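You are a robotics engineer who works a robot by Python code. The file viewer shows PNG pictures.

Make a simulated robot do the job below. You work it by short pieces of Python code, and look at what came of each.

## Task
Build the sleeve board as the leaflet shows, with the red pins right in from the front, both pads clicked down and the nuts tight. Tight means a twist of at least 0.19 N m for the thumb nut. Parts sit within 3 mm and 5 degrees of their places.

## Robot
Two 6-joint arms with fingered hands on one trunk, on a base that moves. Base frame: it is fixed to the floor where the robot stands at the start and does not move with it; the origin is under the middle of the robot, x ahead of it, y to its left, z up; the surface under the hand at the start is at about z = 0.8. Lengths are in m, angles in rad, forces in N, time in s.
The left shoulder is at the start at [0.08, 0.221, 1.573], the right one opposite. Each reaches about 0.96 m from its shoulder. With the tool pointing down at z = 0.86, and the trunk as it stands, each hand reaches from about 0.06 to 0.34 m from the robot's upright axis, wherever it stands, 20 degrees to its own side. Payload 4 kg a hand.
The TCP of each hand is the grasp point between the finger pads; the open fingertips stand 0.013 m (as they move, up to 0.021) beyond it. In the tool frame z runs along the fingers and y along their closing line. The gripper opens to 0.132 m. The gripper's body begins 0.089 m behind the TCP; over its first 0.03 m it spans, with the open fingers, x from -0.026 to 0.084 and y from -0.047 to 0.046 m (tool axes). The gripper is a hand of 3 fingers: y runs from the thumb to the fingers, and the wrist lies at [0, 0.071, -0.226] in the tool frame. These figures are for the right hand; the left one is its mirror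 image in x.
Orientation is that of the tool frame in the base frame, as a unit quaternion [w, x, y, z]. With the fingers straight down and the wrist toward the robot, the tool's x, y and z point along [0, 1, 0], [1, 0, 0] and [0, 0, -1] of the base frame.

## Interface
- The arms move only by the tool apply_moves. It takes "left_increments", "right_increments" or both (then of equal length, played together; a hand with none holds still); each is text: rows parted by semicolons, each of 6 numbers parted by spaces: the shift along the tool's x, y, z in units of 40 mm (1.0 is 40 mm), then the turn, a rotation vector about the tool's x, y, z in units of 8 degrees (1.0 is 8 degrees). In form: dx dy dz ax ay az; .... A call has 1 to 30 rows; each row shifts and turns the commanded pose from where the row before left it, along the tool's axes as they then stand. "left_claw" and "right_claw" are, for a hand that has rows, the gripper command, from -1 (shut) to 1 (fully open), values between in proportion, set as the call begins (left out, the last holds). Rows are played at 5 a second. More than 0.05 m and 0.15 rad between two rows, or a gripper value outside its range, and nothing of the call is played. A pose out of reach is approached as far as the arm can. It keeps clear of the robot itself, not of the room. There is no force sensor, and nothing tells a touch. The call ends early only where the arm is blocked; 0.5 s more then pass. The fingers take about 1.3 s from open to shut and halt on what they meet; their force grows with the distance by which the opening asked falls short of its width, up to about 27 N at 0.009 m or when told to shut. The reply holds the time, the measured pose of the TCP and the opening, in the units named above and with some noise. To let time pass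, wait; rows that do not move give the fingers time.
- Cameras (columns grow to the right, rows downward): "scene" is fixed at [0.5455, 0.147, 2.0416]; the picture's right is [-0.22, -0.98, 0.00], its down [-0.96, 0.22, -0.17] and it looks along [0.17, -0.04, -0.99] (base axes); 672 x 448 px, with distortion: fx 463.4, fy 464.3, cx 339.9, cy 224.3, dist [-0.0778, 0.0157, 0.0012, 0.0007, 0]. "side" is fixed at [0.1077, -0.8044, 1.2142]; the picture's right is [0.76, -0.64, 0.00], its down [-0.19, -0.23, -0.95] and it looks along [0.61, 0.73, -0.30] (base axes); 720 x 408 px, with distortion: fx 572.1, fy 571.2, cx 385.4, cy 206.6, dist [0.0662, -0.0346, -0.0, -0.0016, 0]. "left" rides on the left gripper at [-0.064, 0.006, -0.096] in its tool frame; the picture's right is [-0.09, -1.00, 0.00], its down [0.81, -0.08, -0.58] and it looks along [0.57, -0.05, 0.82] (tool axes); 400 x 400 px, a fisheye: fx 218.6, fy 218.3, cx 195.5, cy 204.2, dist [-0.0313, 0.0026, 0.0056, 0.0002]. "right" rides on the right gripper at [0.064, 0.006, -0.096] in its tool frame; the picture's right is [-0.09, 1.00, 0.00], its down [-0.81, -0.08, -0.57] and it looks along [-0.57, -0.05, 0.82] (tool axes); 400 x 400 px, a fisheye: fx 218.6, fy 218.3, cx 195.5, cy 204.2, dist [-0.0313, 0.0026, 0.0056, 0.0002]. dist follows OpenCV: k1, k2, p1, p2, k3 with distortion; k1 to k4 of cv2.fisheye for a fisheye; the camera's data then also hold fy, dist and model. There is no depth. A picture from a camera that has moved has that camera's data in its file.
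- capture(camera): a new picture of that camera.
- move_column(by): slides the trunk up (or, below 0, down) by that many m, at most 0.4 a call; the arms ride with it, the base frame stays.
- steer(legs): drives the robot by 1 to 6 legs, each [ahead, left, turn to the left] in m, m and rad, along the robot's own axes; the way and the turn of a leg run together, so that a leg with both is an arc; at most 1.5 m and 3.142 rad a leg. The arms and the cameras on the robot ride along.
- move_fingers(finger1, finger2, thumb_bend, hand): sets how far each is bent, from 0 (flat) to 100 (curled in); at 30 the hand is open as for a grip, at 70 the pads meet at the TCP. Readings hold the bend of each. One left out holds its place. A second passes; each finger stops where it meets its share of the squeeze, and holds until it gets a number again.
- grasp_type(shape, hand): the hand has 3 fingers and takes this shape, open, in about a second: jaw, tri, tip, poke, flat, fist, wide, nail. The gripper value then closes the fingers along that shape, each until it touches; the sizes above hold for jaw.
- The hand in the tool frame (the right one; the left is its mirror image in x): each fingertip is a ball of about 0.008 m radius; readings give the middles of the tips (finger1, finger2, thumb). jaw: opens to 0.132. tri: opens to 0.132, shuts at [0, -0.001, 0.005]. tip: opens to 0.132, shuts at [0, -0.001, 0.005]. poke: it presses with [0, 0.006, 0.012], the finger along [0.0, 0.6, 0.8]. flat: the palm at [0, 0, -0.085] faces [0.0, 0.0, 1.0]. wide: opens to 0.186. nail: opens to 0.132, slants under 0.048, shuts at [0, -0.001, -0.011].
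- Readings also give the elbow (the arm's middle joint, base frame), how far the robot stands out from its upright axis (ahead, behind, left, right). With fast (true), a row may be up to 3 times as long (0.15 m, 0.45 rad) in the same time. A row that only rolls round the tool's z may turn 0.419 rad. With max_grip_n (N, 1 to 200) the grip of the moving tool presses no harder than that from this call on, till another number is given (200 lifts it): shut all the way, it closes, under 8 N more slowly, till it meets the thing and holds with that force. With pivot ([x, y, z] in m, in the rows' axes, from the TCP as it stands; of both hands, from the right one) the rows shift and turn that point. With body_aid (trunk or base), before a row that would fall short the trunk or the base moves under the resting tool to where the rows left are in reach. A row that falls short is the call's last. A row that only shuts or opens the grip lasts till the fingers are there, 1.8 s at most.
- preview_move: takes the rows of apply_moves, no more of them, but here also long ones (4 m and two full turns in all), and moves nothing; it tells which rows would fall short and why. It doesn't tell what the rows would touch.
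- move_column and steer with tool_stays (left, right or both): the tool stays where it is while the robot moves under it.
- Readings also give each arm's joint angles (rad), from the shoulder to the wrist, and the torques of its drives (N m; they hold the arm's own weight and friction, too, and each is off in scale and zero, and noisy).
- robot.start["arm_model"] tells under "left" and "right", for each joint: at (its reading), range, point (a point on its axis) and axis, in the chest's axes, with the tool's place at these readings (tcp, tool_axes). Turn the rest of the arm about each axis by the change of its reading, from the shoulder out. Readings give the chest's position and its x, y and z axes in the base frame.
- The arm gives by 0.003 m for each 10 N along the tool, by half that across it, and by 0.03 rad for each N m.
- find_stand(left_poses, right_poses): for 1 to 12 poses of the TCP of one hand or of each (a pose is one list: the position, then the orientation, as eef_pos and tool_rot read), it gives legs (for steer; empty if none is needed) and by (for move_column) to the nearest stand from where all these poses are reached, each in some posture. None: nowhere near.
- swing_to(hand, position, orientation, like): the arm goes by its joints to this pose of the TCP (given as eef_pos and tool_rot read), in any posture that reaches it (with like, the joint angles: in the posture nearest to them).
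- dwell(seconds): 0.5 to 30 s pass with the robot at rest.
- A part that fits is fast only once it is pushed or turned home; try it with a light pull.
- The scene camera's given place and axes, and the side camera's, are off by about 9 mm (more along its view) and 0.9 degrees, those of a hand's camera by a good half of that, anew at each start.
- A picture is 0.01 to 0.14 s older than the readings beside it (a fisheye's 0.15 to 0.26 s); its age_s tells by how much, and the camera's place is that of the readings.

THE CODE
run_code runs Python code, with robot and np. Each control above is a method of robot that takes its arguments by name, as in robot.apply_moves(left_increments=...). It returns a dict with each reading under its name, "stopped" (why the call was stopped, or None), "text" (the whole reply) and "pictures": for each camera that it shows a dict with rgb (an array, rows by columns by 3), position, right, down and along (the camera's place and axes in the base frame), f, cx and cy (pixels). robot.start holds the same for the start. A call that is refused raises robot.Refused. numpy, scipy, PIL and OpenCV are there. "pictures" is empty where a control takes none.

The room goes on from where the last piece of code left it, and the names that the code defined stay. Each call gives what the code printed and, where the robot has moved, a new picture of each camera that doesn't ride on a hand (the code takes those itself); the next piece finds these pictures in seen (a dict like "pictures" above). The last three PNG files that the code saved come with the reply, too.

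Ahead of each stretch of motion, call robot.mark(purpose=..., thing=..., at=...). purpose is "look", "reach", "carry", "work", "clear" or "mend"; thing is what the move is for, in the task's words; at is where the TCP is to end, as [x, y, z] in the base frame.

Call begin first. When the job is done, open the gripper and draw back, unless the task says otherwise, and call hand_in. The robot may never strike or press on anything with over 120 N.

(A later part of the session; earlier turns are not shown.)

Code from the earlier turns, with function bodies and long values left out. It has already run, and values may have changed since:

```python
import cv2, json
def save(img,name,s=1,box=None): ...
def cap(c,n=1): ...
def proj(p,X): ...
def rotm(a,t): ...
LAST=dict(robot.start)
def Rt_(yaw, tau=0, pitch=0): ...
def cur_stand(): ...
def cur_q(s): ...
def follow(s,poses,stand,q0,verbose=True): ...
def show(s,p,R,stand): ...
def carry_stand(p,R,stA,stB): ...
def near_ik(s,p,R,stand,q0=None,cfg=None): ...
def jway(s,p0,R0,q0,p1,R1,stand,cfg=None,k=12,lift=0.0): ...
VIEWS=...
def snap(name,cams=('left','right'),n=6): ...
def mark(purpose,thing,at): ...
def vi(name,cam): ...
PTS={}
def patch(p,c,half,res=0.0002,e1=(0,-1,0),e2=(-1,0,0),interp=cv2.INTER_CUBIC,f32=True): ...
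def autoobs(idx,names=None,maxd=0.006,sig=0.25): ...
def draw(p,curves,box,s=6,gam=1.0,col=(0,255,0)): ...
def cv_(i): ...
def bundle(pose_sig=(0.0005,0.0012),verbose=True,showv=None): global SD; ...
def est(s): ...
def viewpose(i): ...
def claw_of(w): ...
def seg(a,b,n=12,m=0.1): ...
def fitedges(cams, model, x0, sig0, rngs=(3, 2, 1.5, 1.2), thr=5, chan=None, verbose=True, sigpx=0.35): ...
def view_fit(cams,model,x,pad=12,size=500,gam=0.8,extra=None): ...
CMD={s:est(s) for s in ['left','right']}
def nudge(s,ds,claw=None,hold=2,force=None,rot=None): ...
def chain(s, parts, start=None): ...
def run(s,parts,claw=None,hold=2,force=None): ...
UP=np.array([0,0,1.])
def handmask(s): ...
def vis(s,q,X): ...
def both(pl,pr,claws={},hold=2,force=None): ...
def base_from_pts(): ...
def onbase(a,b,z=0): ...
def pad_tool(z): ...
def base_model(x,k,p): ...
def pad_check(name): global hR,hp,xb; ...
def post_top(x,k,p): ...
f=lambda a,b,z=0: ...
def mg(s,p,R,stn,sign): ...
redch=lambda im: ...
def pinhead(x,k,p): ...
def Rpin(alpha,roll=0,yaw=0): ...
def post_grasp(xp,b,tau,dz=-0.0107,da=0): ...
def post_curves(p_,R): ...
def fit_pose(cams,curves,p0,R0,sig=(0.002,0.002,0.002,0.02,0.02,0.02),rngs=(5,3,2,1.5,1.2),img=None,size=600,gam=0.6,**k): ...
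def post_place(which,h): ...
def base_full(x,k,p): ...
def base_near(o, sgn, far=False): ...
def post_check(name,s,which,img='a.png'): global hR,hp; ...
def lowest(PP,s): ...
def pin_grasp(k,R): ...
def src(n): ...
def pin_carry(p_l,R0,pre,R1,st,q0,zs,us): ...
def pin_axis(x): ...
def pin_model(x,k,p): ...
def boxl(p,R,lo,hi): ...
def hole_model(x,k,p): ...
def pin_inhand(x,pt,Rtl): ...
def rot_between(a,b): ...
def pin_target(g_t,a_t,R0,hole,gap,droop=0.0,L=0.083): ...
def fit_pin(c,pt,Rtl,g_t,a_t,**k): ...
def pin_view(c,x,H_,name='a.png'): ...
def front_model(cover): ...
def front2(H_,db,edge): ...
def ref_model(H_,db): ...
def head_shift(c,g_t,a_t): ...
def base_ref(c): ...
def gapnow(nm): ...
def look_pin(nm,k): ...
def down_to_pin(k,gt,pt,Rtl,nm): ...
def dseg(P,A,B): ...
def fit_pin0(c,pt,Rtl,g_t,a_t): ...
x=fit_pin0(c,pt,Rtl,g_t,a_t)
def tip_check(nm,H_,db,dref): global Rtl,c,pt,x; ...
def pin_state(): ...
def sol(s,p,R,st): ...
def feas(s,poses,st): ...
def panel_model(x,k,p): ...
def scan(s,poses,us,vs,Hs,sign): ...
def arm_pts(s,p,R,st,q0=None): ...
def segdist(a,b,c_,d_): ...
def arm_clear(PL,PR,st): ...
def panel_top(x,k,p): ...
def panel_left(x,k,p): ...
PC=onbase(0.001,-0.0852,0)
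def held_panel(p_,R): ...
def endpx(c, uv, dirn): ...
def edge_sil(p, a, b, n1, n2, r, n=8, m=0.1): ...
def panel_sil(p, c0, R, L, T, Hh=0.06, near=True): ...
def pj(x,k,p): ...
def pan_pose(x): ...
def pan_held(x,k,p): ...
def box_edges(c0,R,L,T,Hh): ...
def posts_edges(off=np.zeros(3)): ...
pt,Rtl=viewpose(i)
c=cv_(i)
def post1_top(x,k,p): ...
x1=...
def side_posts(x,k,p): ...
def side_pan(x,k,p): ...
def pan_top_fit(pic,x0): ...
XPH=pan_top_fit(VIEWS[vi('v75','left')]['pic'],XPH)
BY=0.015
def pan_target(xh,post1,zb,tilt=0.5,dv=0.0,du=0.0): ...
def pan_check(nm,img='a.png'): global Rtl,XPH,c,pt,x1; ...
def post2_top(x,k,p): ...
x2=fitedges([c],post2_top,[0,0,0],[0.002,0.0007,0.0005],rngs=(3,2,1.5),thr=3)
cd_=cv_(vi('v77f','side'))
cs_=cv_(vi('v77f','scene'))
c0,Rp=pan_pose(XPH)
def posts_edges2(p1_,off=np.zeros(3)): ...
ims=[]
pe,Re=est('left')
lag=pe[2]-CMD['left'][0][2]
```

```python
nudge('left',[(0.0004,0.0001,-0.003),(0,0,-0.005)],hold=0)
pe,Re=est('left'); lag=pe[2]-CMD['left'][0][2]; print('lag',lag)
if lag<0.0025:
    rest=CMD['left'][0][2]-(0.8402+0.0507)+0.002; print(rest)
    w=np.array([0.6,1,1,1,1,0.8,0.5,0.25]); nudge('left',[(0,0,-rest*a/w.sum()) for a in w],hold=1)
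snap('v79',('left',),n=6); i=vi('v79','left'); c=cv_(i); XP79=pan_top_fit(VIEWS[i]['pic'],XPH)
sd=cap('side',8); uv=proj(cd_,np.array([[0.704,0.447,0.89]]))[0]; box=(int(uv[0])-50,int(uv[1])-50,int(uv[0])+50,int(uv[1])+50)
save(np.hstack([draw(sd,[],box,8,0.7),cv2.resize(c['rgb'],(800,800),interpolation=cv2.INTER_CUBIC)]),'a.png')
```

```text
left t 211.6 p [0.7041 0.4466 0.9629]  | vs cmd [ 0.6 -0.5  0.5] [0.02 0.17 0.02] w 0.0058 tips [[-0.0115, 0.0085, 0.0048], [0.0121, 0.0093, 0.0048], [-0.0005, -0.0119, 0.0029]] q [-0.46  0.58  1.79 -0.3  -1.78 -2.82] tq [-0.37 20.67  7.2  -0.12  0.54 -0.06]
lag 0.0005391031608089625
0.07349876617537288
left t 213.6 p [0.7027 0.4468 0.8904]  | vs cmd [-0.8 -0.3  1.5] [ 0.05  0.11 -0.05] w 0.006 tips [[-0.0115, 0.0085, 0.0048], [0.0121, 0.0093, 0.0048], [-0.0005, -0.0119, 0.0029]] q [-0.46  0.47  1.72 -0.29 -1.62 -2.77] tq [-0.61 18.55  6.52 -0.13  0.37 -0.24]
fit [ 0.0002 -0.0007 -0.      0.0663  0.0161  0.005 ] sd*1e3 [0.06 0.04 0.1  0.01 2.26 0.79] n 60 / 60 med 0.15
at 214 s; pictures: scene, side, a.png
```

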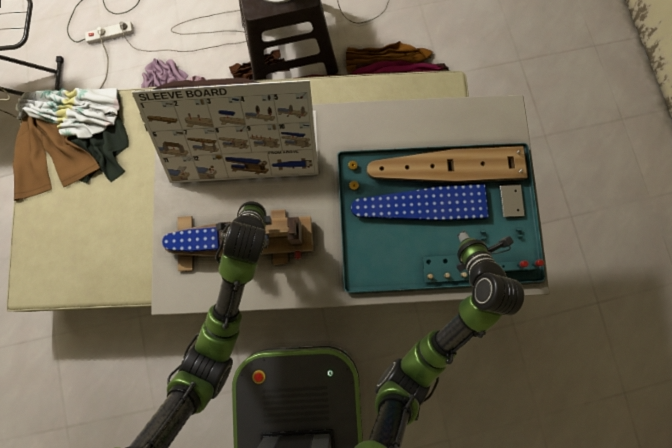

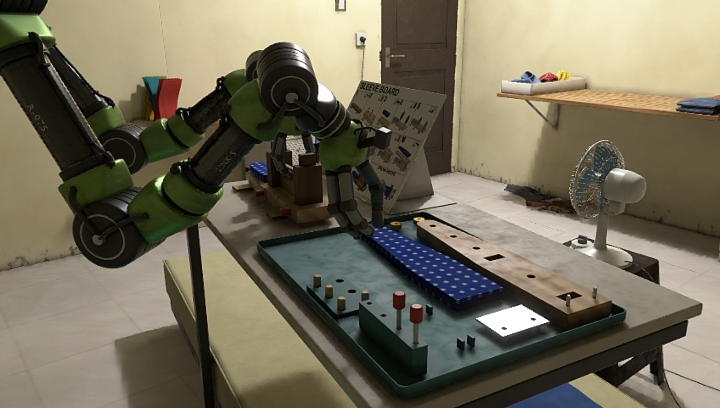

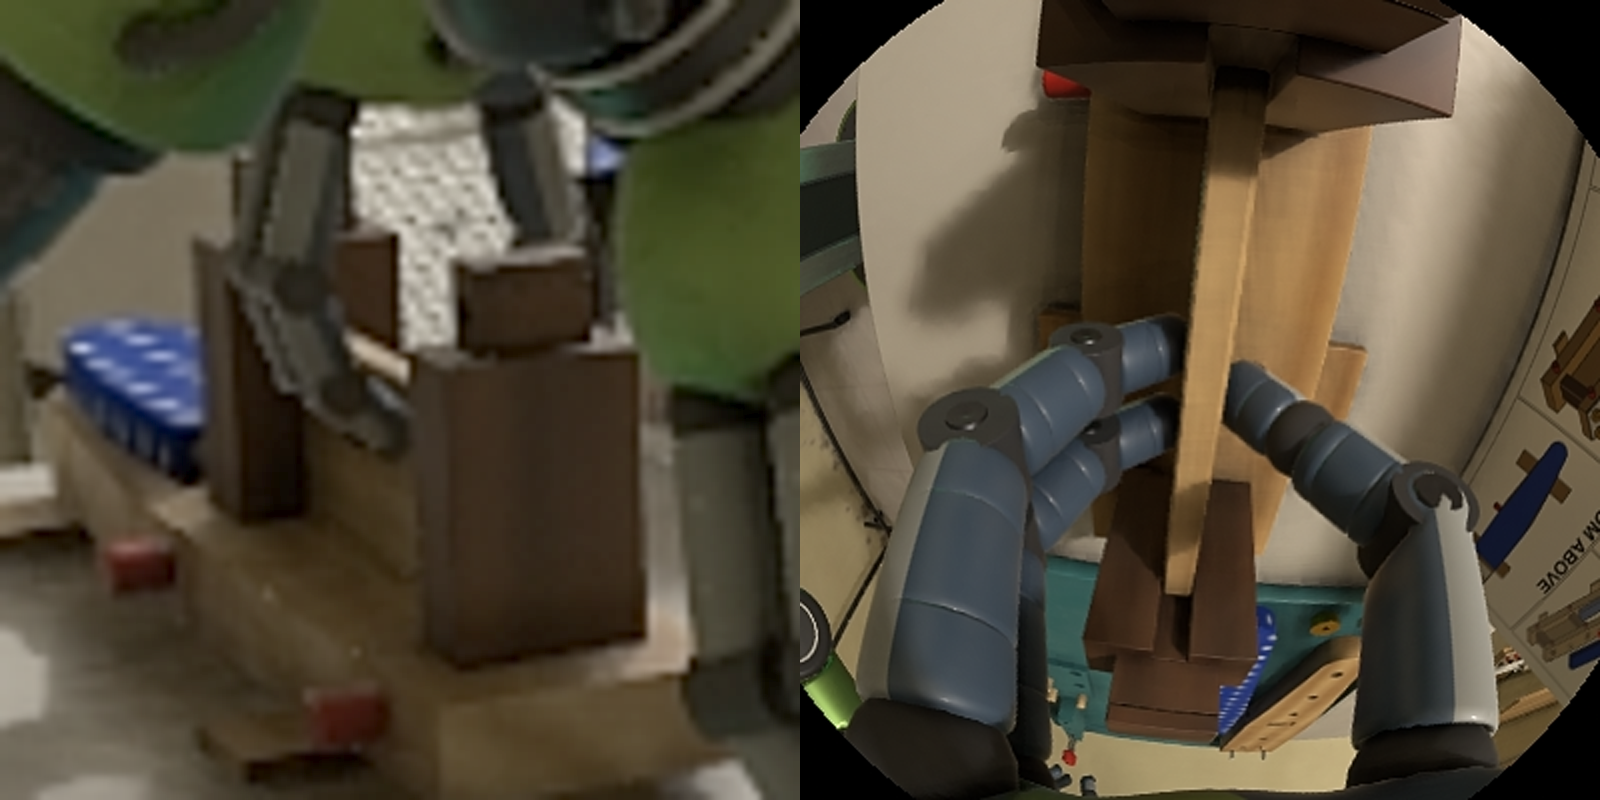

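```python
snap('v79b',('right',),n=10)
autoobs([vi('v74','left'),vi('v75','right'),vi('v79b','right'),vi('v70','left'),vi('v70','right')],names=lambda n:n[0] in 'Lhp',maxd=0.004); bundle((0.0008,0.0015),verbose=False)
print({k:np.round(v,4) for k,v in PTS.items() if k[0] in 'hpn'})
def grid(im,c_,half,res,step=0.02):
    im=np.ascontiguousarray(np.clip(im,0,255).astype(np.uint8))
    for v in np.arange(np.ceil((c_[1]-half[0])/step)*step,c_[1]+half[0],step):
        x_=int((c_[1]+half[0]-v)/res); cv2.line(im,(x_,0),(x_,10),(0,255,0),1); cv2.putText(im,'%.2f'%v,(x_-16,24),0,0.42,(0,255,0),1)
    for u in np.arange(np.ceil((c_[0]-half[1])/step)*step,c_[0]+half[1],step):
        y_=int((c_[0]+half[1]-u)/res); cv2.line(im,(0,y_),(10,y_),(0,255,0),1); cv2.putText(im,'%.2f'%u,(12,y_+4),0,0.42,(0,255,0),1)
    return im
ims=[]
for nm,cam in(('v75','scene'),('v79b','right'),('v74','left')):
    c_=[0.85,-0.05,0.830]; half=(0.27,0.1); im,_,_=patch(cv_(vi(nm,cam)),c_,half,res=0.0003); ims.append(grid(255*(np.clip(im,0,255)/255)**0.8,c_,half,0.0003))
save(np.vstack(ims),'a.png')
```

```text
v74 left 25; v75 right 39; v79b right 39; v70 left 35; v70 right 40; 
{'h1': array([0.8747, 0.1236, 0.8299]), 'h2': array([0.8747, 0.0537, 0.8296]), 'h3': array([ 0.8747, -0.0163,  0.8297]), 'h4': array([ 0.8744, -0.1564,  0.829 ]), 'na': array([0.8932, 0.2016, 0.8182]), 'nb': array([0.8352, 0.2013, 0.8184]), 'pf': array([ 0.7956, -0.2443,  0.8158]), 'pn': array([ 0.7413, -0.244 ,  0.8161])}
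at 214 s; pictures: none, as the robot has not moved
```

```python
save(np.vstack(ims[:2]),'a.png'); save(ims[2],'b.png'); print(np.vstack(ims).shape)
```

```text
(2001, 1801, 3)
at 214 s; pictures: a.png, b.png
```

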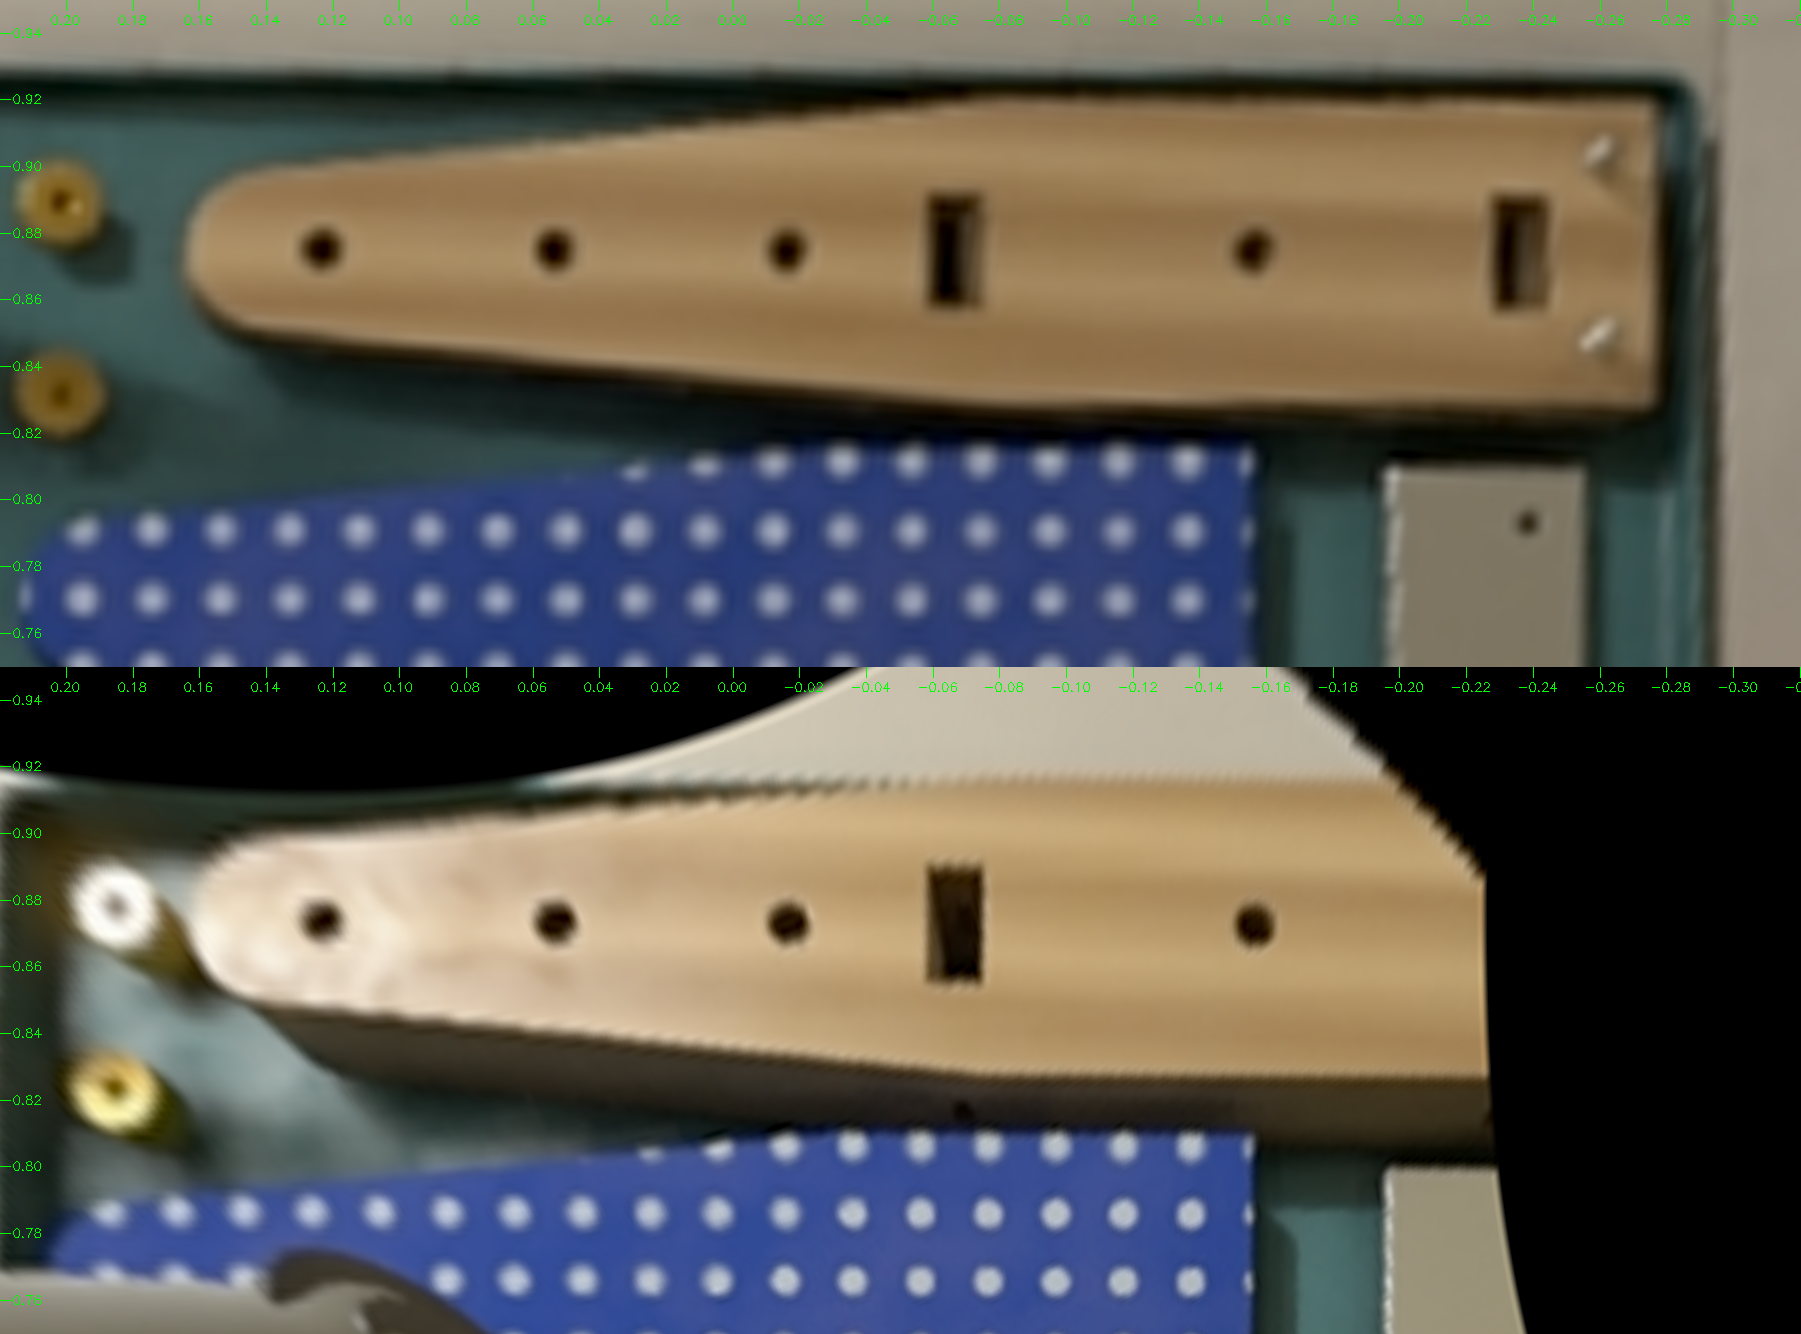

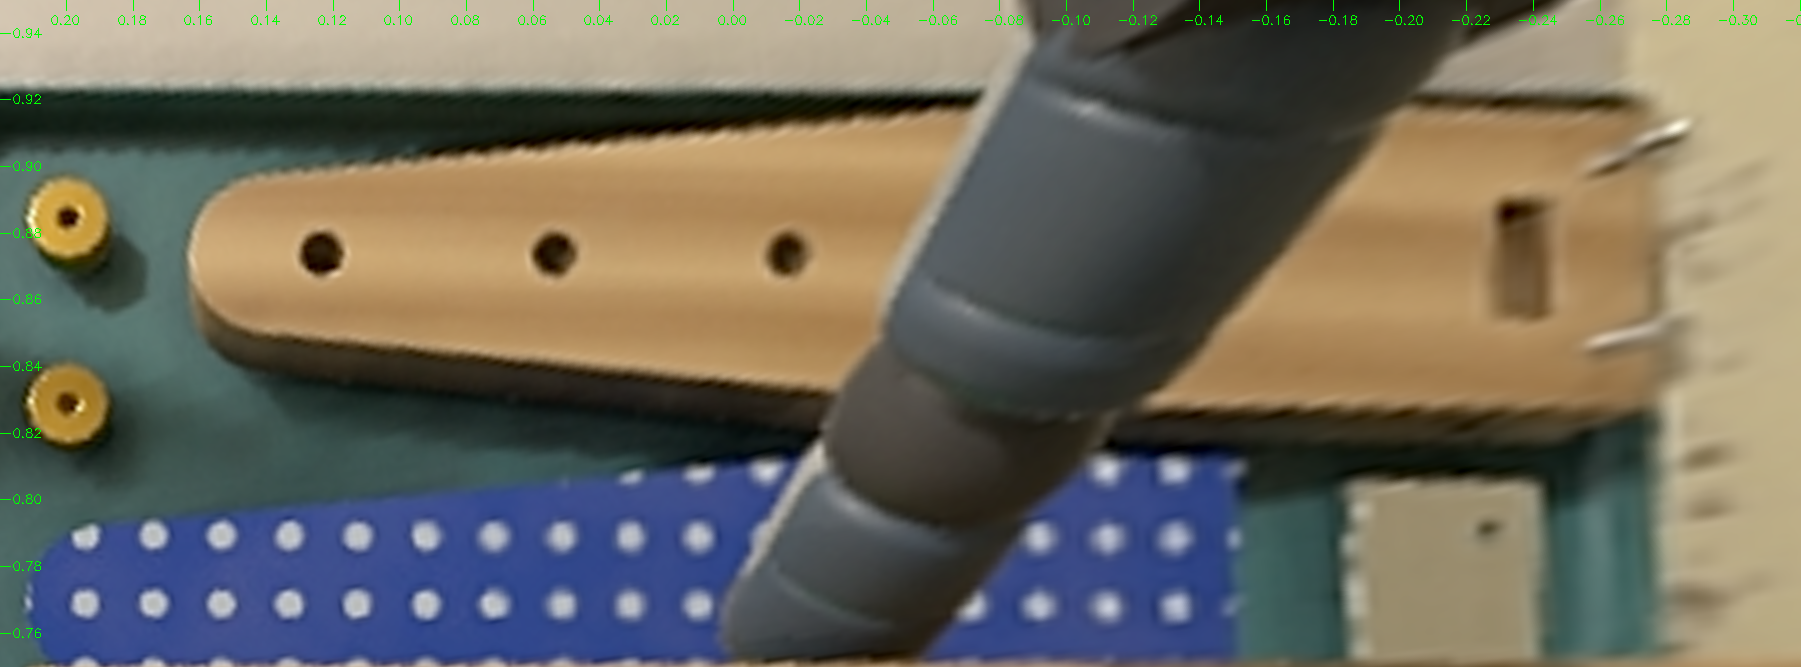

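```python
near=[]
for i,v in enumerate(VIEWS):
    if v['cam'] in('left','right'):
        cc=cv_(i); P_=np.array([0.926,0.1,0.82]); uv=proj(cc,P_[None])[0]; d=np.linalg.norm(cc['position']-P_)
        if (P_-cc['position'])@cc['along']>0 and np.hypot(uv[0]-200,uv[1]-200)<190 and d<0.42: near.append((i,v['name'],v['cam'],round(d,2),cc['position'].round(2)))
for n_ in near: print(n_)
cd_=cv_(vi('v55f','side'))
def rim(x,k,p): return [seg([x[0],-0.27,x[1]],[x[0],0.22,x[1]],40,0)]
uv=proj(cd_,np.array([[0.92,-0.27,0.82]]))[0]; box=(int(uv[0])-70,int(uv[1])-40,int(uv[0])+30,int(uv[1])+40)
A=draw(cd_,[],box,9,0.7)
uv=proj(cd_,np.array([[0.92,0.2,0.82]]))[0]; box=(int(uv[0])-50,int(uv[1])-40,int(uv[0])+50,int(uv[1])+40)
B=draw(cd_,rim([0.928,0.82],0,0),box,9,0.7)
save(np.hstack([A,B]),'a.png')
```

```text
(116, 'v74', 'left', np.float64(0.37), array([0.71, 0.16, 1.12]))
at 214 s; pictures: a.png
```

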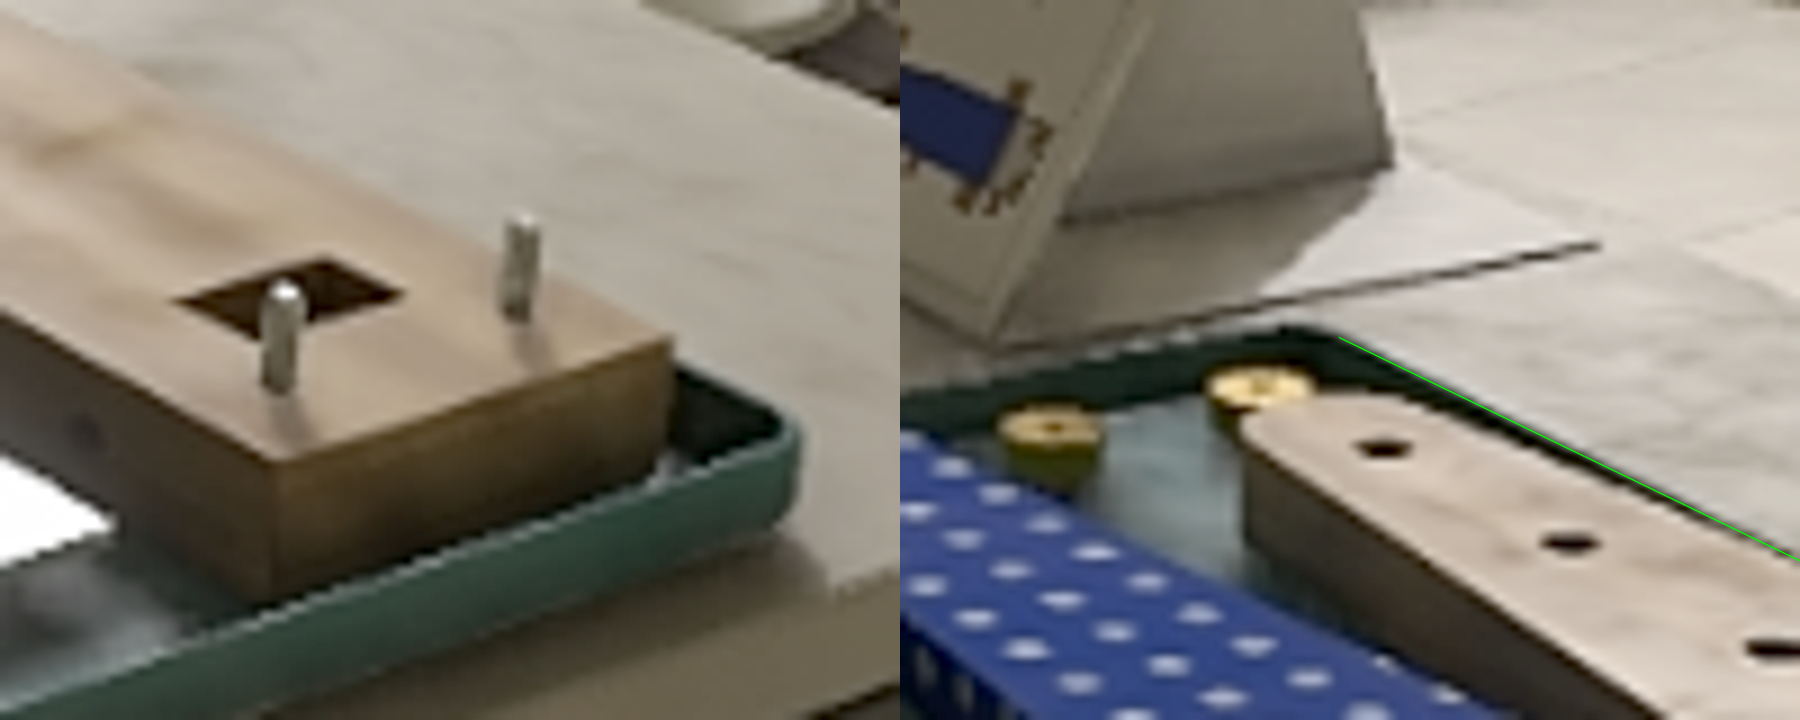

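```python
cams=[cv_(vi('v75','scene')),cv_(vi('v55f','side')),cv_(vi('v74','left')),cv_(vi('v75','left'))]
def rim(x,k,p):
    v0,v1=((-0.26,0.2),(0.04,0.21),(0.02,0.2),(0.05,0.2))[k]
    return [seg([x[0]+x[2]*v0,v0,x[1]],[x[0]+x[2]*v1,v1,x[1]],40,0)]
for sel in([0,1],[0,2],[0,1,2,3]):
    m=lambda x,k,p:rim(x,sel[k],p)
    xr=fitedges([cams[j] for j in sel],m,[0.929,0.82,0],[0.005,0.005,0.003],rngs=(2,1.5,1.2),thr=5)
# right rim's outer face in the side view: top and bottom
cd_=cams[1]
for uvb in([(620,314)],):
    pass
m=lambda x,k,p:[seg([0.75,x[0],x[1]],[0.9,x[0],x[1]],30,0),seg([0.75,x[0],0.801],[0.9,x[0],0.801],30,0)]
x_=fitedges([cd_],m,[-0.292,0.819],[0.005,0.005],rngs=(3,2,1.5),thr=4)
save(np.hstack([view_fit([cd_],m,x_,size=800),view_fit([cams[2]],lambda x,k,p:rim(x,2,p),xr,size=800,pad=25)]),'a.png')
print(LAST['left_fingertips'], [k for k in LAST.keys()])
```

```text
fit [0.9325 0.8183 0.0018] sd*1e3 [0.23 0.25 1.11] n 80 / 80 med 0.09
fit [0.9329 0.8169 0.0023] sd*1e3 [0.35 0.6  1.01] n 80 / 80 med 0.05
fit [0.9321 0.8184 0.0008] sd*1e3 [0.19 0.24 0.89] n 141 / 160 med 0.09
fit [-0.2951  0.8185] sd*1e3 [0.18 0.2 ] n 59 / 60 med 0.14
[[-0.0115, 0.0085, 0.0048], [0.0121, 0.0093, 0.0048], [-0.0005, -0.0119, 0.0029]] ['stopped', 'text', 'clock', 'left_eef_pos', 'left_tool_rot', 'left_grip_width', 'left_shape', 'left_bend', 'left_fingertips', 'left_joint angles', 'left_joint torques', 'left_elbow', 'right_eef_pos', 'right_tool_rot', 'right_grip_width', 'right_shape', 'right_bend', 'right_fingertips', 'right_joint angles', 'right_joint torques', 'right_elbow', 'trunk travel left (down, up)', 'robot x, y, heading', 'stands out', 'chest position', 'chest axes', 'pictures', 'arm_model', "left joints allow a turn about the tool's z of", "right joints allow a turn about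 the tool's z of"]
at 214 s; pictures: a.png
```

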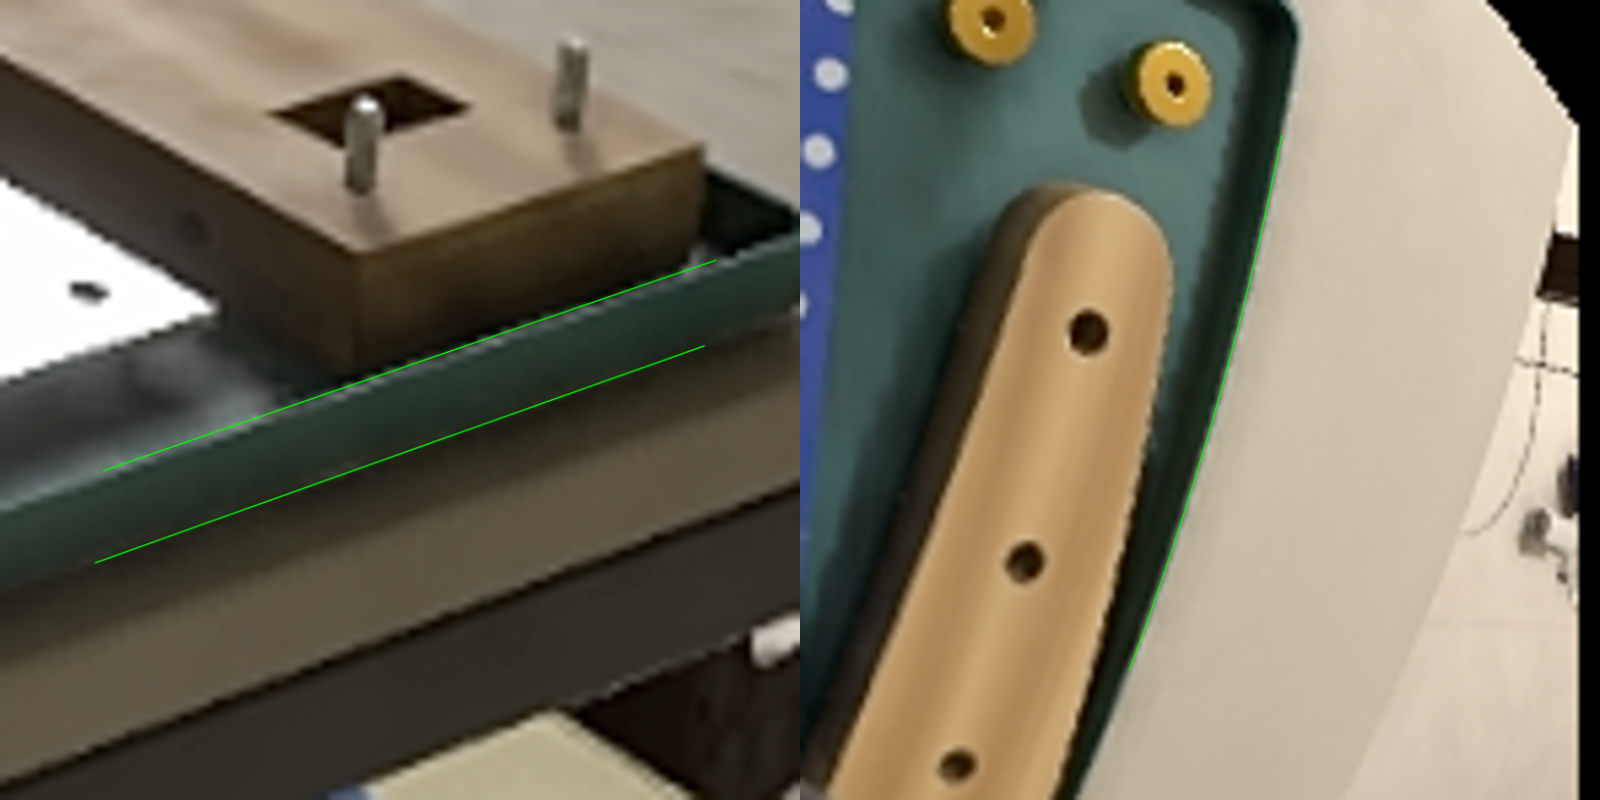

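```python
gB=np.array([0.8745,-0.088,0.8252]); RBD=Rt_(180)
for S in([0.16,0.04,0,1.27],[0.16,0.0,0,1.27],[0.17,0.03,0,1.27],[0.14,0.0,0,1.27]):
    print(S); show('left',gB+[0.006,0,0.008],RBD,S); show('left',gB+[-0.01,0,0.07],RBD,S)
for S in([0.09,0.50,0,1.27],[0.11,0.50,0,1.27],[0.09,0.48,0,1.27]):
    print(S)
    show('left',[0.7035,0.5105,0.985],Rt_(180.9),S); show('left',[0.7035,0.5105,0.945],Rt_(180.9),S)
    for v in(0.365,0.536):
        for u in(0.547,0.645): show('right',np.array([u,v,0.937]),Rpin(5,12,-2),S)
    for R_ in(Rt_(-160,-5),Rt_(-160,0),Rt_(-140,-3)):
        show('right',pin_grasp(3,R_),R_,S); show('right',pin_grasp(3,R_)+UP*0.046,R_,S)
st=cur_stand(); print(st)
for R_ in(Rt_(-160,-10),Rt_(-160,-5)): show('right',pin_grasp(2,R_),R_,st)
```

```text
[0.16, 0.04, 0, 1.27]
left [ 0.8805 -0.088   0.8332] [-0.54  0.96  0.62 -0.4  -1.01 -2.48] m 0.52 B m 0.12 elb [0.52 0.09 1.09]
left [ 0.8645 -0.088   0.8952] [-0.56  0.91  0.92 -0.37 -1.23 -2.57] m 0.43 B m 0.09 elb [0.51 0.09 1.07]
[0.16, 0.0, 0, 1.27]
left [ 0.8805 -0.088   0.8332] [-0.49  0.86  0.83 -0.35 -1.08 -2.58] m 0.42 B m 0.07 elb [0.51 0.08 1.05]
left [ 0.8645 -0.088   0.8952] [-0.5   0.83  1.06 -0.33 -1.28 -2.64] m 0.36 B m 0.05 elb [0.5  0.07 1.05]
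[0.17, 0.03, 0, 1.27]
left [ 0.8805 -0.088   0.8332] [-0.54  0.89  0.77 -0.38 -1.07 -2.52] m 0.48 B m 0.10 elb [0.51 0.09 1.06]
left [ 0.8645 -0.088   0.8952] [-0.55  0.85  1.02 -0.36 -1.28 -2.59] m 0.41 B m 0.08 elb [0.51 0.09 1.05]
[0.14, 0.0, 0, 1.27]
left [ 0.8805 -0.088   0.8332] [-0.48  0.95  0.65 -0.36 -1.   -2.56] m 0.44 B m 0.08 elb [0.51 0.07 1.08]
left [ 0.8645 -0.088   0.8952] [-0.49  0.9   0.94 -0.33 -1.22 -2.64] m 0.36 B m 0.05 elb [0.49 0.07 1.07]
[0.09, 0.5, 0, 1.27]
left [0.7035, 0.5105, 0.985] [-0.42  0.62  1.75 -0.28 -1.72 -2.84] m 0.16 B m -0.00 elb [0.39 0.62 0.99]
left [0.7035, 0.5105, 0.945] [-0.42  0.56  1.73 -0.28 -1.64 -2.81] m 0.19 B m -0.00 elb [0.38 0.63 0.97]
right [0.547 0.365 0.937] [-0.18 -0.62  2.38  0.87 -0.61  0.59] m 0.19 B m 0.19 elb [-0.02  0.25  0.94]
right [0.645 0.365 0.937] [-0.11 -0.32  2.2   0.84 -0.73  0.66] m 0.37 B m 0.37 elb [0.08 0.27 0.9 ]
right [0.547 0.536 0.937] [-0.91 -0.33  2.21 -0.49 -0.57  1.94] m 0.36 B m 0.21 elb [0.11 0.21 0.9 ]
right [0.645 0.536 0.937] [-0.67 -0.14  2.04 -0.04 -0.54  1.51] m 0.52 B m -0.24 elb [0.15 0.27 0.89]
right [ 0.5924 -0.2549  0.8925] [ 1.    1.02  0.68  0.69 -1.6   1.88] m 0.41 B m 0.41 elb [ 0.35 -0.01  1.11]
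right [ 0.5924 -0.2549  0.9385] [ 1.    1.04  0.77  0.7  -1.69  1.95] m 0.32 B m 0.32 elb [ 0.35 -0.01  1.12]
right [ 0.5923 -0.2545  0.8925] [ 1.    0.93  0.87  0.67 -1.6   1.89] m 0.40 B m 0.39 elb [0.34 0.01 1.08]
right [ 0.5923 -0.2545  0.9385] [ 1.    0.96  0.94  0.68 -1.69  1.95] m 0.32 B m 0.32 elb [0.34 0.   1.09]
right [ 0.5919 -0.2538  0.8925] [ 1.    1.15  0.42  0.69 -1.69  1.51] m 0.31 B m 0.31 elb [ 0.36 -0.02  1.15]
right [ 0.5919 -0.2538  0.9385] [ 1.    1.14  0.58  0.71 -1.81  1.61] m 0.20 B m 0.20 elb [ 0.36 -0.02  1.15]
[0.11, 0.5, 0, 1.27]
left [0.7035, 0.5105, 0.985] [-0.44  0.59  1.82 -0.29 -1.76 -2.84] m 0.16 B m 0.01 elb [0.4  0.62 0.98]
left [0.7035, 0.5105, 0.945] [-0.44  0.52  1.8  -0.29 -1.67 -2.81] m 0.19 B m 0.01 elb [0.38 0.63 0.96]
right [0.547 0.365 0.937] [-0.21 -0.68  2.41  0.89 -0.56  0.57] m 0.16 B m 0.16 elb [-0.02  0.24  0.95]
right [0.645 0.365 0.937] [-0.12 -0.38  2.24  0.84 -0.72  0.65] m 0.32 B m 0.32 elb [0.08 0.27 0.91]
right [0.547 0.536 0.937] [-0.97 -0.36  2.23 -0.6  -0.6   2.05] m 0.34 B m 0.32 elb [0.13 0.2  0.91]
right [0.645 0.536 0.937] [-0.71 -0.18  2.08 -0.12 -0.54  1.58] m 0.49 B m -0.16 elb [0.16 0.26 0.89]
right [ 0.5924 -0.2549  0.8925] [ 1.03  0.97  0.79  0.7  -1.66  1.9 ] m 0.35 B m 0.35 elb [ 0.36 -0.    1.09]
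right [ 0.5924 -0.2549  0.9385] [ 1.03  1.    0.87  0.71 -1.74  1.97] m 0.27 B m 0.27 elb [ 0.36 -0.01  1.1 ]
right [ 0.5923 -0.2545  0.8925] [ 1.02  0.88  0.95  0.68 -1.65  1.9 ] m 0.36 B m 0.36 elb [0.35 0.01 1.06]
right [ 0.5923 -0.2545  0.9385] [ 1.02  0.92  1.02  0.69 -1.73  1.96] m 0.28 B m 0.28 elb [0.35 0.01 1.07]
right [ 0.5919 -0.2538  0.8925] [ 1.02  1.06  0.61  0.7  -1.78  1.56] m 0.22 B m 0.22 elb [ 0.37 -0.01  1.12]
right [ 0.5919 -0.2538  0.9385] [ 1.02  1.07  0.72  0.72 -1.87  1.64] m 0.13 B m 0.13 elb [ 0.37 -0.02  1.12]
[0.09, 0.48, 0, 1.27]
left [0.7035, 0.5105, 0.985] [-0.39  0.61  1.78 -0.26 -1.73 -2.87] m 0.13 B m -0.02 elb [0.39 0.61 0.99]
left [0.7035, 0.5105, 0.945] [-0.39  0.54  1.76 -0.25 -1.65 -2.84] m 0.16 B m -0.02 elb [0.37 0.62 0.97]
right [0.547 0.365 0.937] [-0.3  -0.6   2.37  0.71 -0.53  0.75] m 0.19 B m 0.19 elb [-0.01  0.21  0.94]
right [0.645 0.365 0.937] [-0.19 -0.31  2.19  0.75 -0.68  0.74] m 0.37 B m 0.37 elb [0.09 0.24 0.9 ]
right [0.547 0.536 0.937] [-0.95 -0.28  2.17 -0.55 -0.6   2.  ] m 0.40 B m 0.27 elb [0.13 0.2  0.9 ]
right [0.645 0.536 0.937] [-0.71 -0.1   2.01 -0.13 -0.54  1.59] m 0.56 B m -0.15 elb [0.16 0.26 0.89]
right [ 0.5924 -0.2549  0.8925] [ 0.99  0.94  0.84  0.69 -1.65  1.94] m 0.36 B m 0.36 elb [ 0.34 -0.01  1.08]
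right [ 0.5924 -0.2549  0.9385] [ 0.99  0.97  0.92  0.7  -1.73  2.01] m 0.28 B m 0.28 elb [ 0.35 -0.02  1.09]
right [ 0.5923 -0.2545  0.8925] [ 0.98  0.86  1.    0.67 -1.64  1.94] m 0.36 B m 0.36 elb [0.34 0.   1.06]
right [ 0.5923 -0.2545  0.9385] [ 0.98  0.9   1.06  0.68 -1.72  2.  ] m 0.29 B m 0.29 elb [ 0.34 -0.    1.07]
right [ 0.5919 -0.2538  0.8925] [ 0.98  1.02  0.69  0.7  -1.79  1.61] m 0.22 B m 0.22 elb [ 0.35 -0.02  1.11]
right [ 0.5919 -0.2538  0.9385] [ 0.98  1.04  0.78  0.72 -1.87  1.69] m 0.14 B m 0.14 elb [ 0.36 -0.03  1.11]
[np.float64(0.11707142972373782), np.float64(0.44346649291963414), np.float64(0.010532925199432941), np.float64(1.2703)]
right [ 0.5924 -0.2154  0.8924] [ 0.98  0.73  1.24  0.74 -1.84  2.14] m 0.17 B m 0.17 elb [ 0.35 -0.    1.02]
right [ 0.5923 -0.215   0.8924] [ 0.97  0.67  1.35  0.71 -1.81  2.12] m 0.20 B m 0.20 elb [0.35 0.01 1.  ]
at 214 s; pictures: none, as the robot has not moved
```

```python
st=cur_stand(); pl,Rl=CMD['left']; pr,Rr=CMD['right']
RPK=Rt_(-160,-9); g3=pin_grasp(2,RPK)+np.array([-0.001,0,0]); hov=g3+UP*0.024
mark('clear','panel',pl+UP*0.1)
nudge('left',[UP*0.001],claw=claw_of(0.035),hold=0)
pl,Rl=CMD['left']
WL=[(pl+UP*0.04,Rl),(pl+np.array([0,-0.01,0.09]),Rl),(np.array([0.717,0.345,0.99]),Rt_(180.6))]
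WR=[(hov+np.array([0.003,0.025,0.016]),RPK),(hov,RPK)]
mark('reach','red pin',g3)
both([(WL,dict(ease=2,n=8))],[(WR,dict(ease=2,n=8))],hold=2)
gt,pt,Rtl,xp_=look_pin('v80',2)
d=down_to_pin(2,gt,pt,Rtl,'v81')
if np.abs(d).max()<0.0035:
    nudge('right',[d*0.55],claw=claw_of(0.003),hold=4,force=16)
    gt,pt,Rtl,xp_=look_pin('v82',2)
```

```text
left t 214.4 p [0.7039 0.4472 0.8899]  | vs cmd [0.4 0.1 0. ] [ 0.11  0.23 -0.04] w 0.0151 tips [[-0.0121, 0.0144, 0.0055], [0.0117, 0.0138, 0.0043], [-0.001, -0.017, 0.004]] q [-0.46  0.47  1.72 -0.29 -1.62 -2.77] tq [-0.25 18.59  7.08 -0.19  0.44 -0.21]
left t 217.1 p [0.7171 0.3451 0.9895] err mm [ 0.1  0.1 -0.5] deg [0.19 0.04 0.11] | vs cmd [ 0.1  0.1 -0.5] [0.19 0.04 0.11] w 0.0353 tips [[-0.012, 0.0251, 0.0064], [0.0118, 0.0242, 0.0049], [-0.0001, -0.0261, 0.004]] q [-0.62  0.72  1.6  -0.39 -1.71 -2.69] tq [-0.68 22.78  5.9  -0.06  0.45 -0.17]
right t 217.1 p [ 0.5902 -0.2145  0.9172] err mm [-1.2  0.7  0.9] deg [ 0.25 -0.04 -0.08] | vs cmd [-1.2  0.7  0.9] [ 0.25 -0.04 -0.08] w 0.023 tips [[0.0115, 0.021, 0.005], [-0.0117, 0.0201, 0.0058], [0.0003, -0.0212, 0.0038]] q [ 0.98  0.74  1.32  0.76 -1.89  2.19] tq [-0.1  23.59  5.93  0.87  0.27 -0.03]
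fit [ 0.5873 -0.2163  0.8946  0.0078  0.0192] sd*1e3 [0.1  0.25 0.38 0.05 0.24] n 36 / 36 med 0.20
grip pt in tool [0.0059 0.0034 0.0294] view-cmd [-1.4  1.2  1.2]
right t 218.4 p [ 0.5915 -0.2152  0.8928] err mm [0.2 1.  1.1] deg [ 0.24  0.   -0.08] | vs cmd [0.2 1.  1.1] [ 0.24  0.   -0.08] w 0.023 tips [[0.0115, 0.021, 0.005], [-0.0117, 0.0201, 0.0058], [0.0003, -0.0212, 0.0038]] q [ 0.98  0.71  1.28  0.75 -1.84  2.15] tq [-0.07 23.48  6.28  0.86  0.28 -0.09]
fit [ 0.587  -0.2153  0.8946  0.0077  0.0192] sd*1e3 [0.12 0.31 0.36 0.05 0.21] n 36 / 36 med 0.18
grip pt in tool [0.0008 0.0034 0.0053] view-cmd [-1.   2.1  1.2]
d [ 0.2155 -0.3927 -0.6328]
right t 220.2 p [ 0.5914 -0.2153  0.8929]  | vs cmd [-0.   1.1  1.5] [ 0.12  0.07 -0.07] w 0.0075 tips [[0.0121, 0.0105, 0.0039], [-0.012, 0.0084, 0.0054], [-0.0005, -0.0117, 0.0037]] q [ 0.98  0.71  1.28  0.75 -1.84  2.15] tq [-0.4  24.06  5.76  0.99  0.22 -0.02]
fit [ 0.5861 -0.2138  0.895   0.0077  0.0199] sd*1e3 [0.14 0.33 0.36 0.07 0.24] n 26 / 36 med 0.26
grip pt in tool [-0.0008  0.0037  0.0052] view-cmd [-1.2  2.3  1.6]
at 220 s; pictures: scene, side, a.png
```

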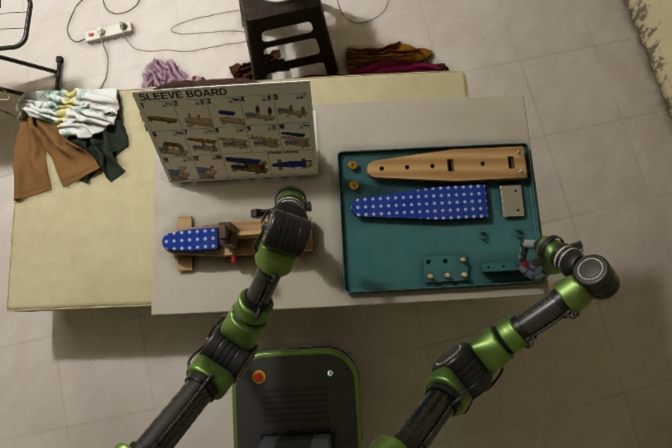

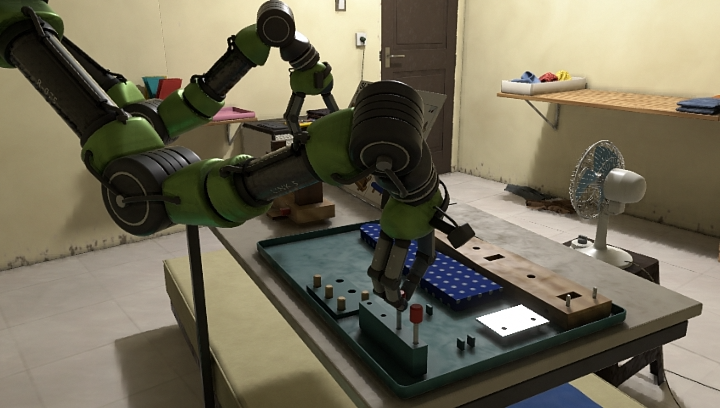

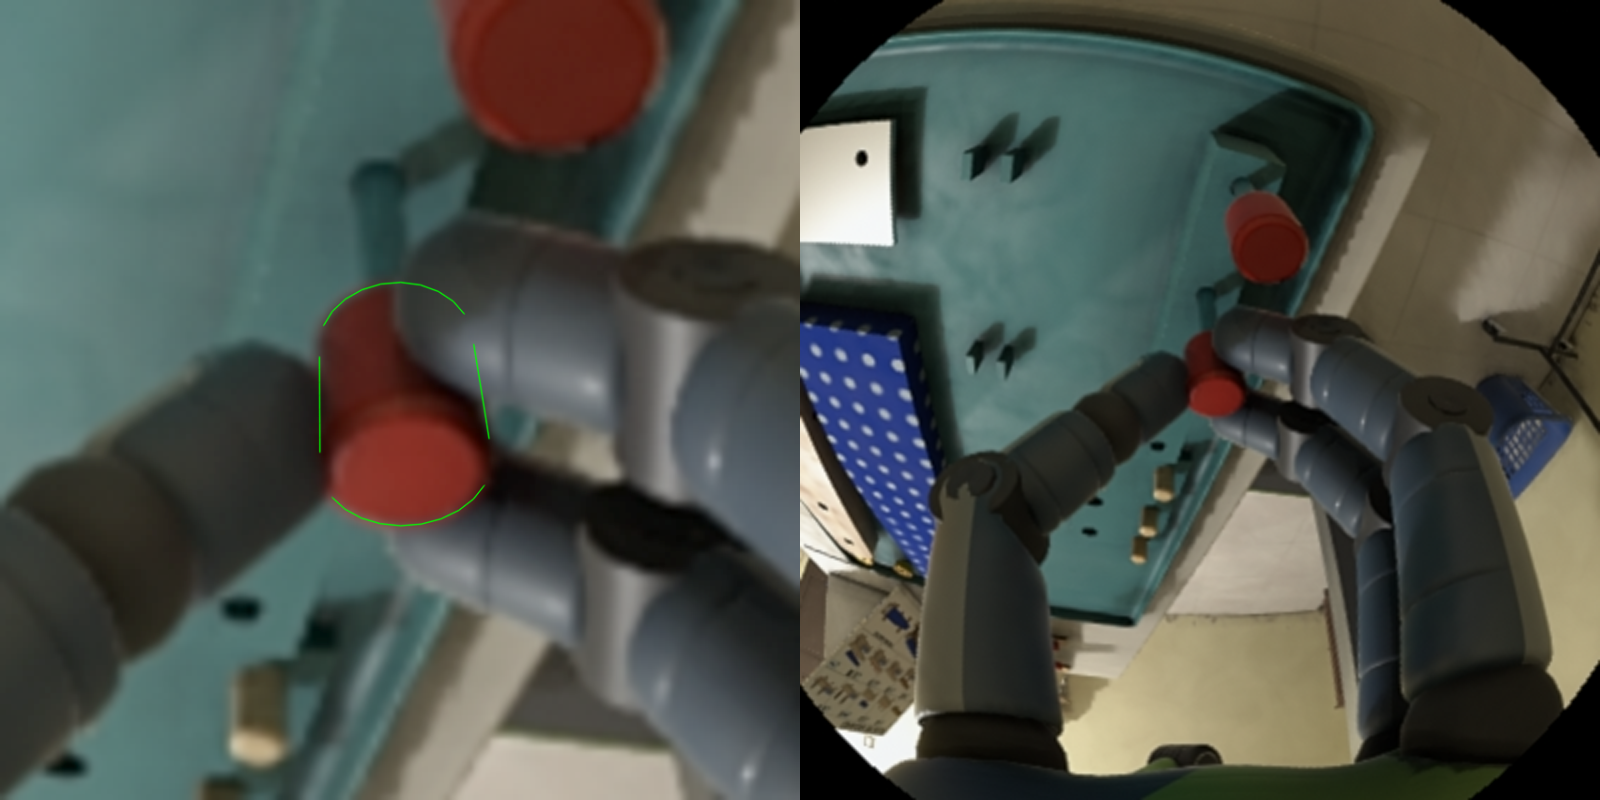

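```python
st=cur_stand(); q0=cur_q('right'); p,R=CMD['right']; S3=[0.16,0.015,0,1.27]; S4=[0.095,0.50,0,1.27]
a_t=np.array([0.085,-0.05,0.995]); a_t/=np.linalg.norm(a_t); g_t=np.array([0.0004,0.004,0.0045])
H4=np.array([0.6605,0.3612,0.937]); RB=rotm([0,0,1],0.016); e=RB[:,0]
pre4,RIN=pin_target(g_t,a_t,Rpin(5,10),H4+UP*0.003,0.042)
pf,Rf=carry_stand(pre4,RIN,S4,st); print(pf)
p1=p+np.array([0,0.001,0.047])
way,_=jway('right',p1,R,near_ik('right',p1,R,st,q0),pf,Rf,st,k=4)
W=[(np.array([0.59,-0.09,0.965]),way[0][1]),(np.array([0.578,0.045,0.965]),way[1][1]),(np.array([0.562,0.18,0.955]),way[2][1]),(pf,Rf)]
parts=[([(p1,R)],dict(n=5,ease=0)),(W,dict(ease=2))]
rows,PP=chain('right',parts); print(len(rows),follow('right',PP,st,q0,False)); cl=arm_clear([CMD['left']],PP,st); print(cl.round(3))
print(np.array([w[0]+w[1]@(g_t+a_t*0.083) for w in PP]).round(3))
```

```text
[0.5557 0.3098 0.9404]
22 (array([-0.1848, -0.6845,  2.4008,  0.9774, -0.5618,  0.5035]), np.float64(0.020834561880467284), np.float64(0.25620516664173665))
[0.269 0.269 0.269 0.269 0.269 0.269 0.269 0.269 0.269 0.267 0.262 0.254 0.244 0.236 0.229 0.203 0.175 0.148 0.125 0.106 0.089 0.078]
[[ 0.589 -0.21   0.814]
 [ 0.589 -0.21   0.823]
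 [ 0.589 -0.21   0.832]
 [ 0.589 -0.21   0.842]
 [ 0.589 -0.209  0.851]
 [ 0.592 -0.201  0.855]
 [ 0.598 -0.184  0.862]
 [ 0.605 -0.161  0.87 ]
 [ 0.612 -0.137  0.878]
 [ 0.619 -0.11   0.883]
 [ 0.626 -0.081  0.887]
 [ 0.631 -0.051  0.891]
 [ 0.635 -0.018  0.897]
 [ 0.639  0.017  0.903]
 [ 0.642  0.053  0.909]
 [ 0.643  0.091  0.915]
 [ 0.643  0.13   0.92 ]
 [ 0.643  0.171  0.925]
 [ 0.644  0.212  0.931]
 [ 0.644  0.255  0.936]
 [ 0.643  0.29   0.939]
 [ 0.643  0.308  0.941]]
at 220 s; pictures: none, as the robot has not moved
```

```python
W=[(np.array([0.605,-0.12,0.953]),way[0][1]),(np.array([0.60,0.02,0.955]),way[1][1]),(np.array([0.575,0.17,0.95]),way[2][1]),(pf,Rf)]
parts=[([(p1,R)],dict(n=5,ease=0)),(W,dict(ease=2))]
rows,PP=chain('right',parts); r_=follow('right',PP,st,q0,False); print(len(rows),r_); assert r_[1]>0.06
mark('carry','red pin',pre4)
run('right',parts,hold=1)
snap('v83',('right',),n=8); i=vi('v83','right'); c=cv_(i); pt,Rtl=viewpose(i)
x=fit_pin0(c,pt,Rtl,g_t,a_t); print('tip',x[:3]+pin_axis(x)*x[5],pin_inhand(x,pt,Rtl))
save(np.hstack([draw(c,pin_model(x,0,c),(150,100,250,220),7,0.7)[:800],cv2.resize(c['rgb'],(800,800),interpolation=cv2.INTER_CUBIC)]),'a.png')
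```

```text
23 (array([-0.1848, -0.6845,  2.4008,  0.9774, -0.5618,  0.5035]), np.float64(0.06067162728550102), np.float64(0.23878239293525494))
right hand would fall short: row 19, 20, 21, 22, 23 (row 19: the arm would meet the robot's body; short by 0.023 m and 0.07 rad; another posture of the arm reaches the last pose; with body_aid the robot looks for a place from which the rows are in reach)
right fingertips at the last pose, as now bent (base frame): [[0.604, 0.199, 0.954], [0.603, 0.198, 0.93], [0.606, 0.219, 0.939]]
Traceback (most recent call last):
  File "code148", line 5, in <module>
    run('right',parts,hold=1)
    ~~~^^^^^^^^^^^^^^^^^^^^^^
  File "code49", line 24, in run
    x=play({s:rows[a:a+30]},{s:claw if a==0 else None},**({'max_grip_n':force} if force else {}))
  File "code38", line 7, in play
    if 'every row is in reach' not in x['text']: print(x['text']); raise Exception('not in reach')
                                                                   ^^^^^^^^^^^^^^^^^^^^^^^^^^^^^^^
Exception: not in reach
at 220 s; pictures: scene, side
```

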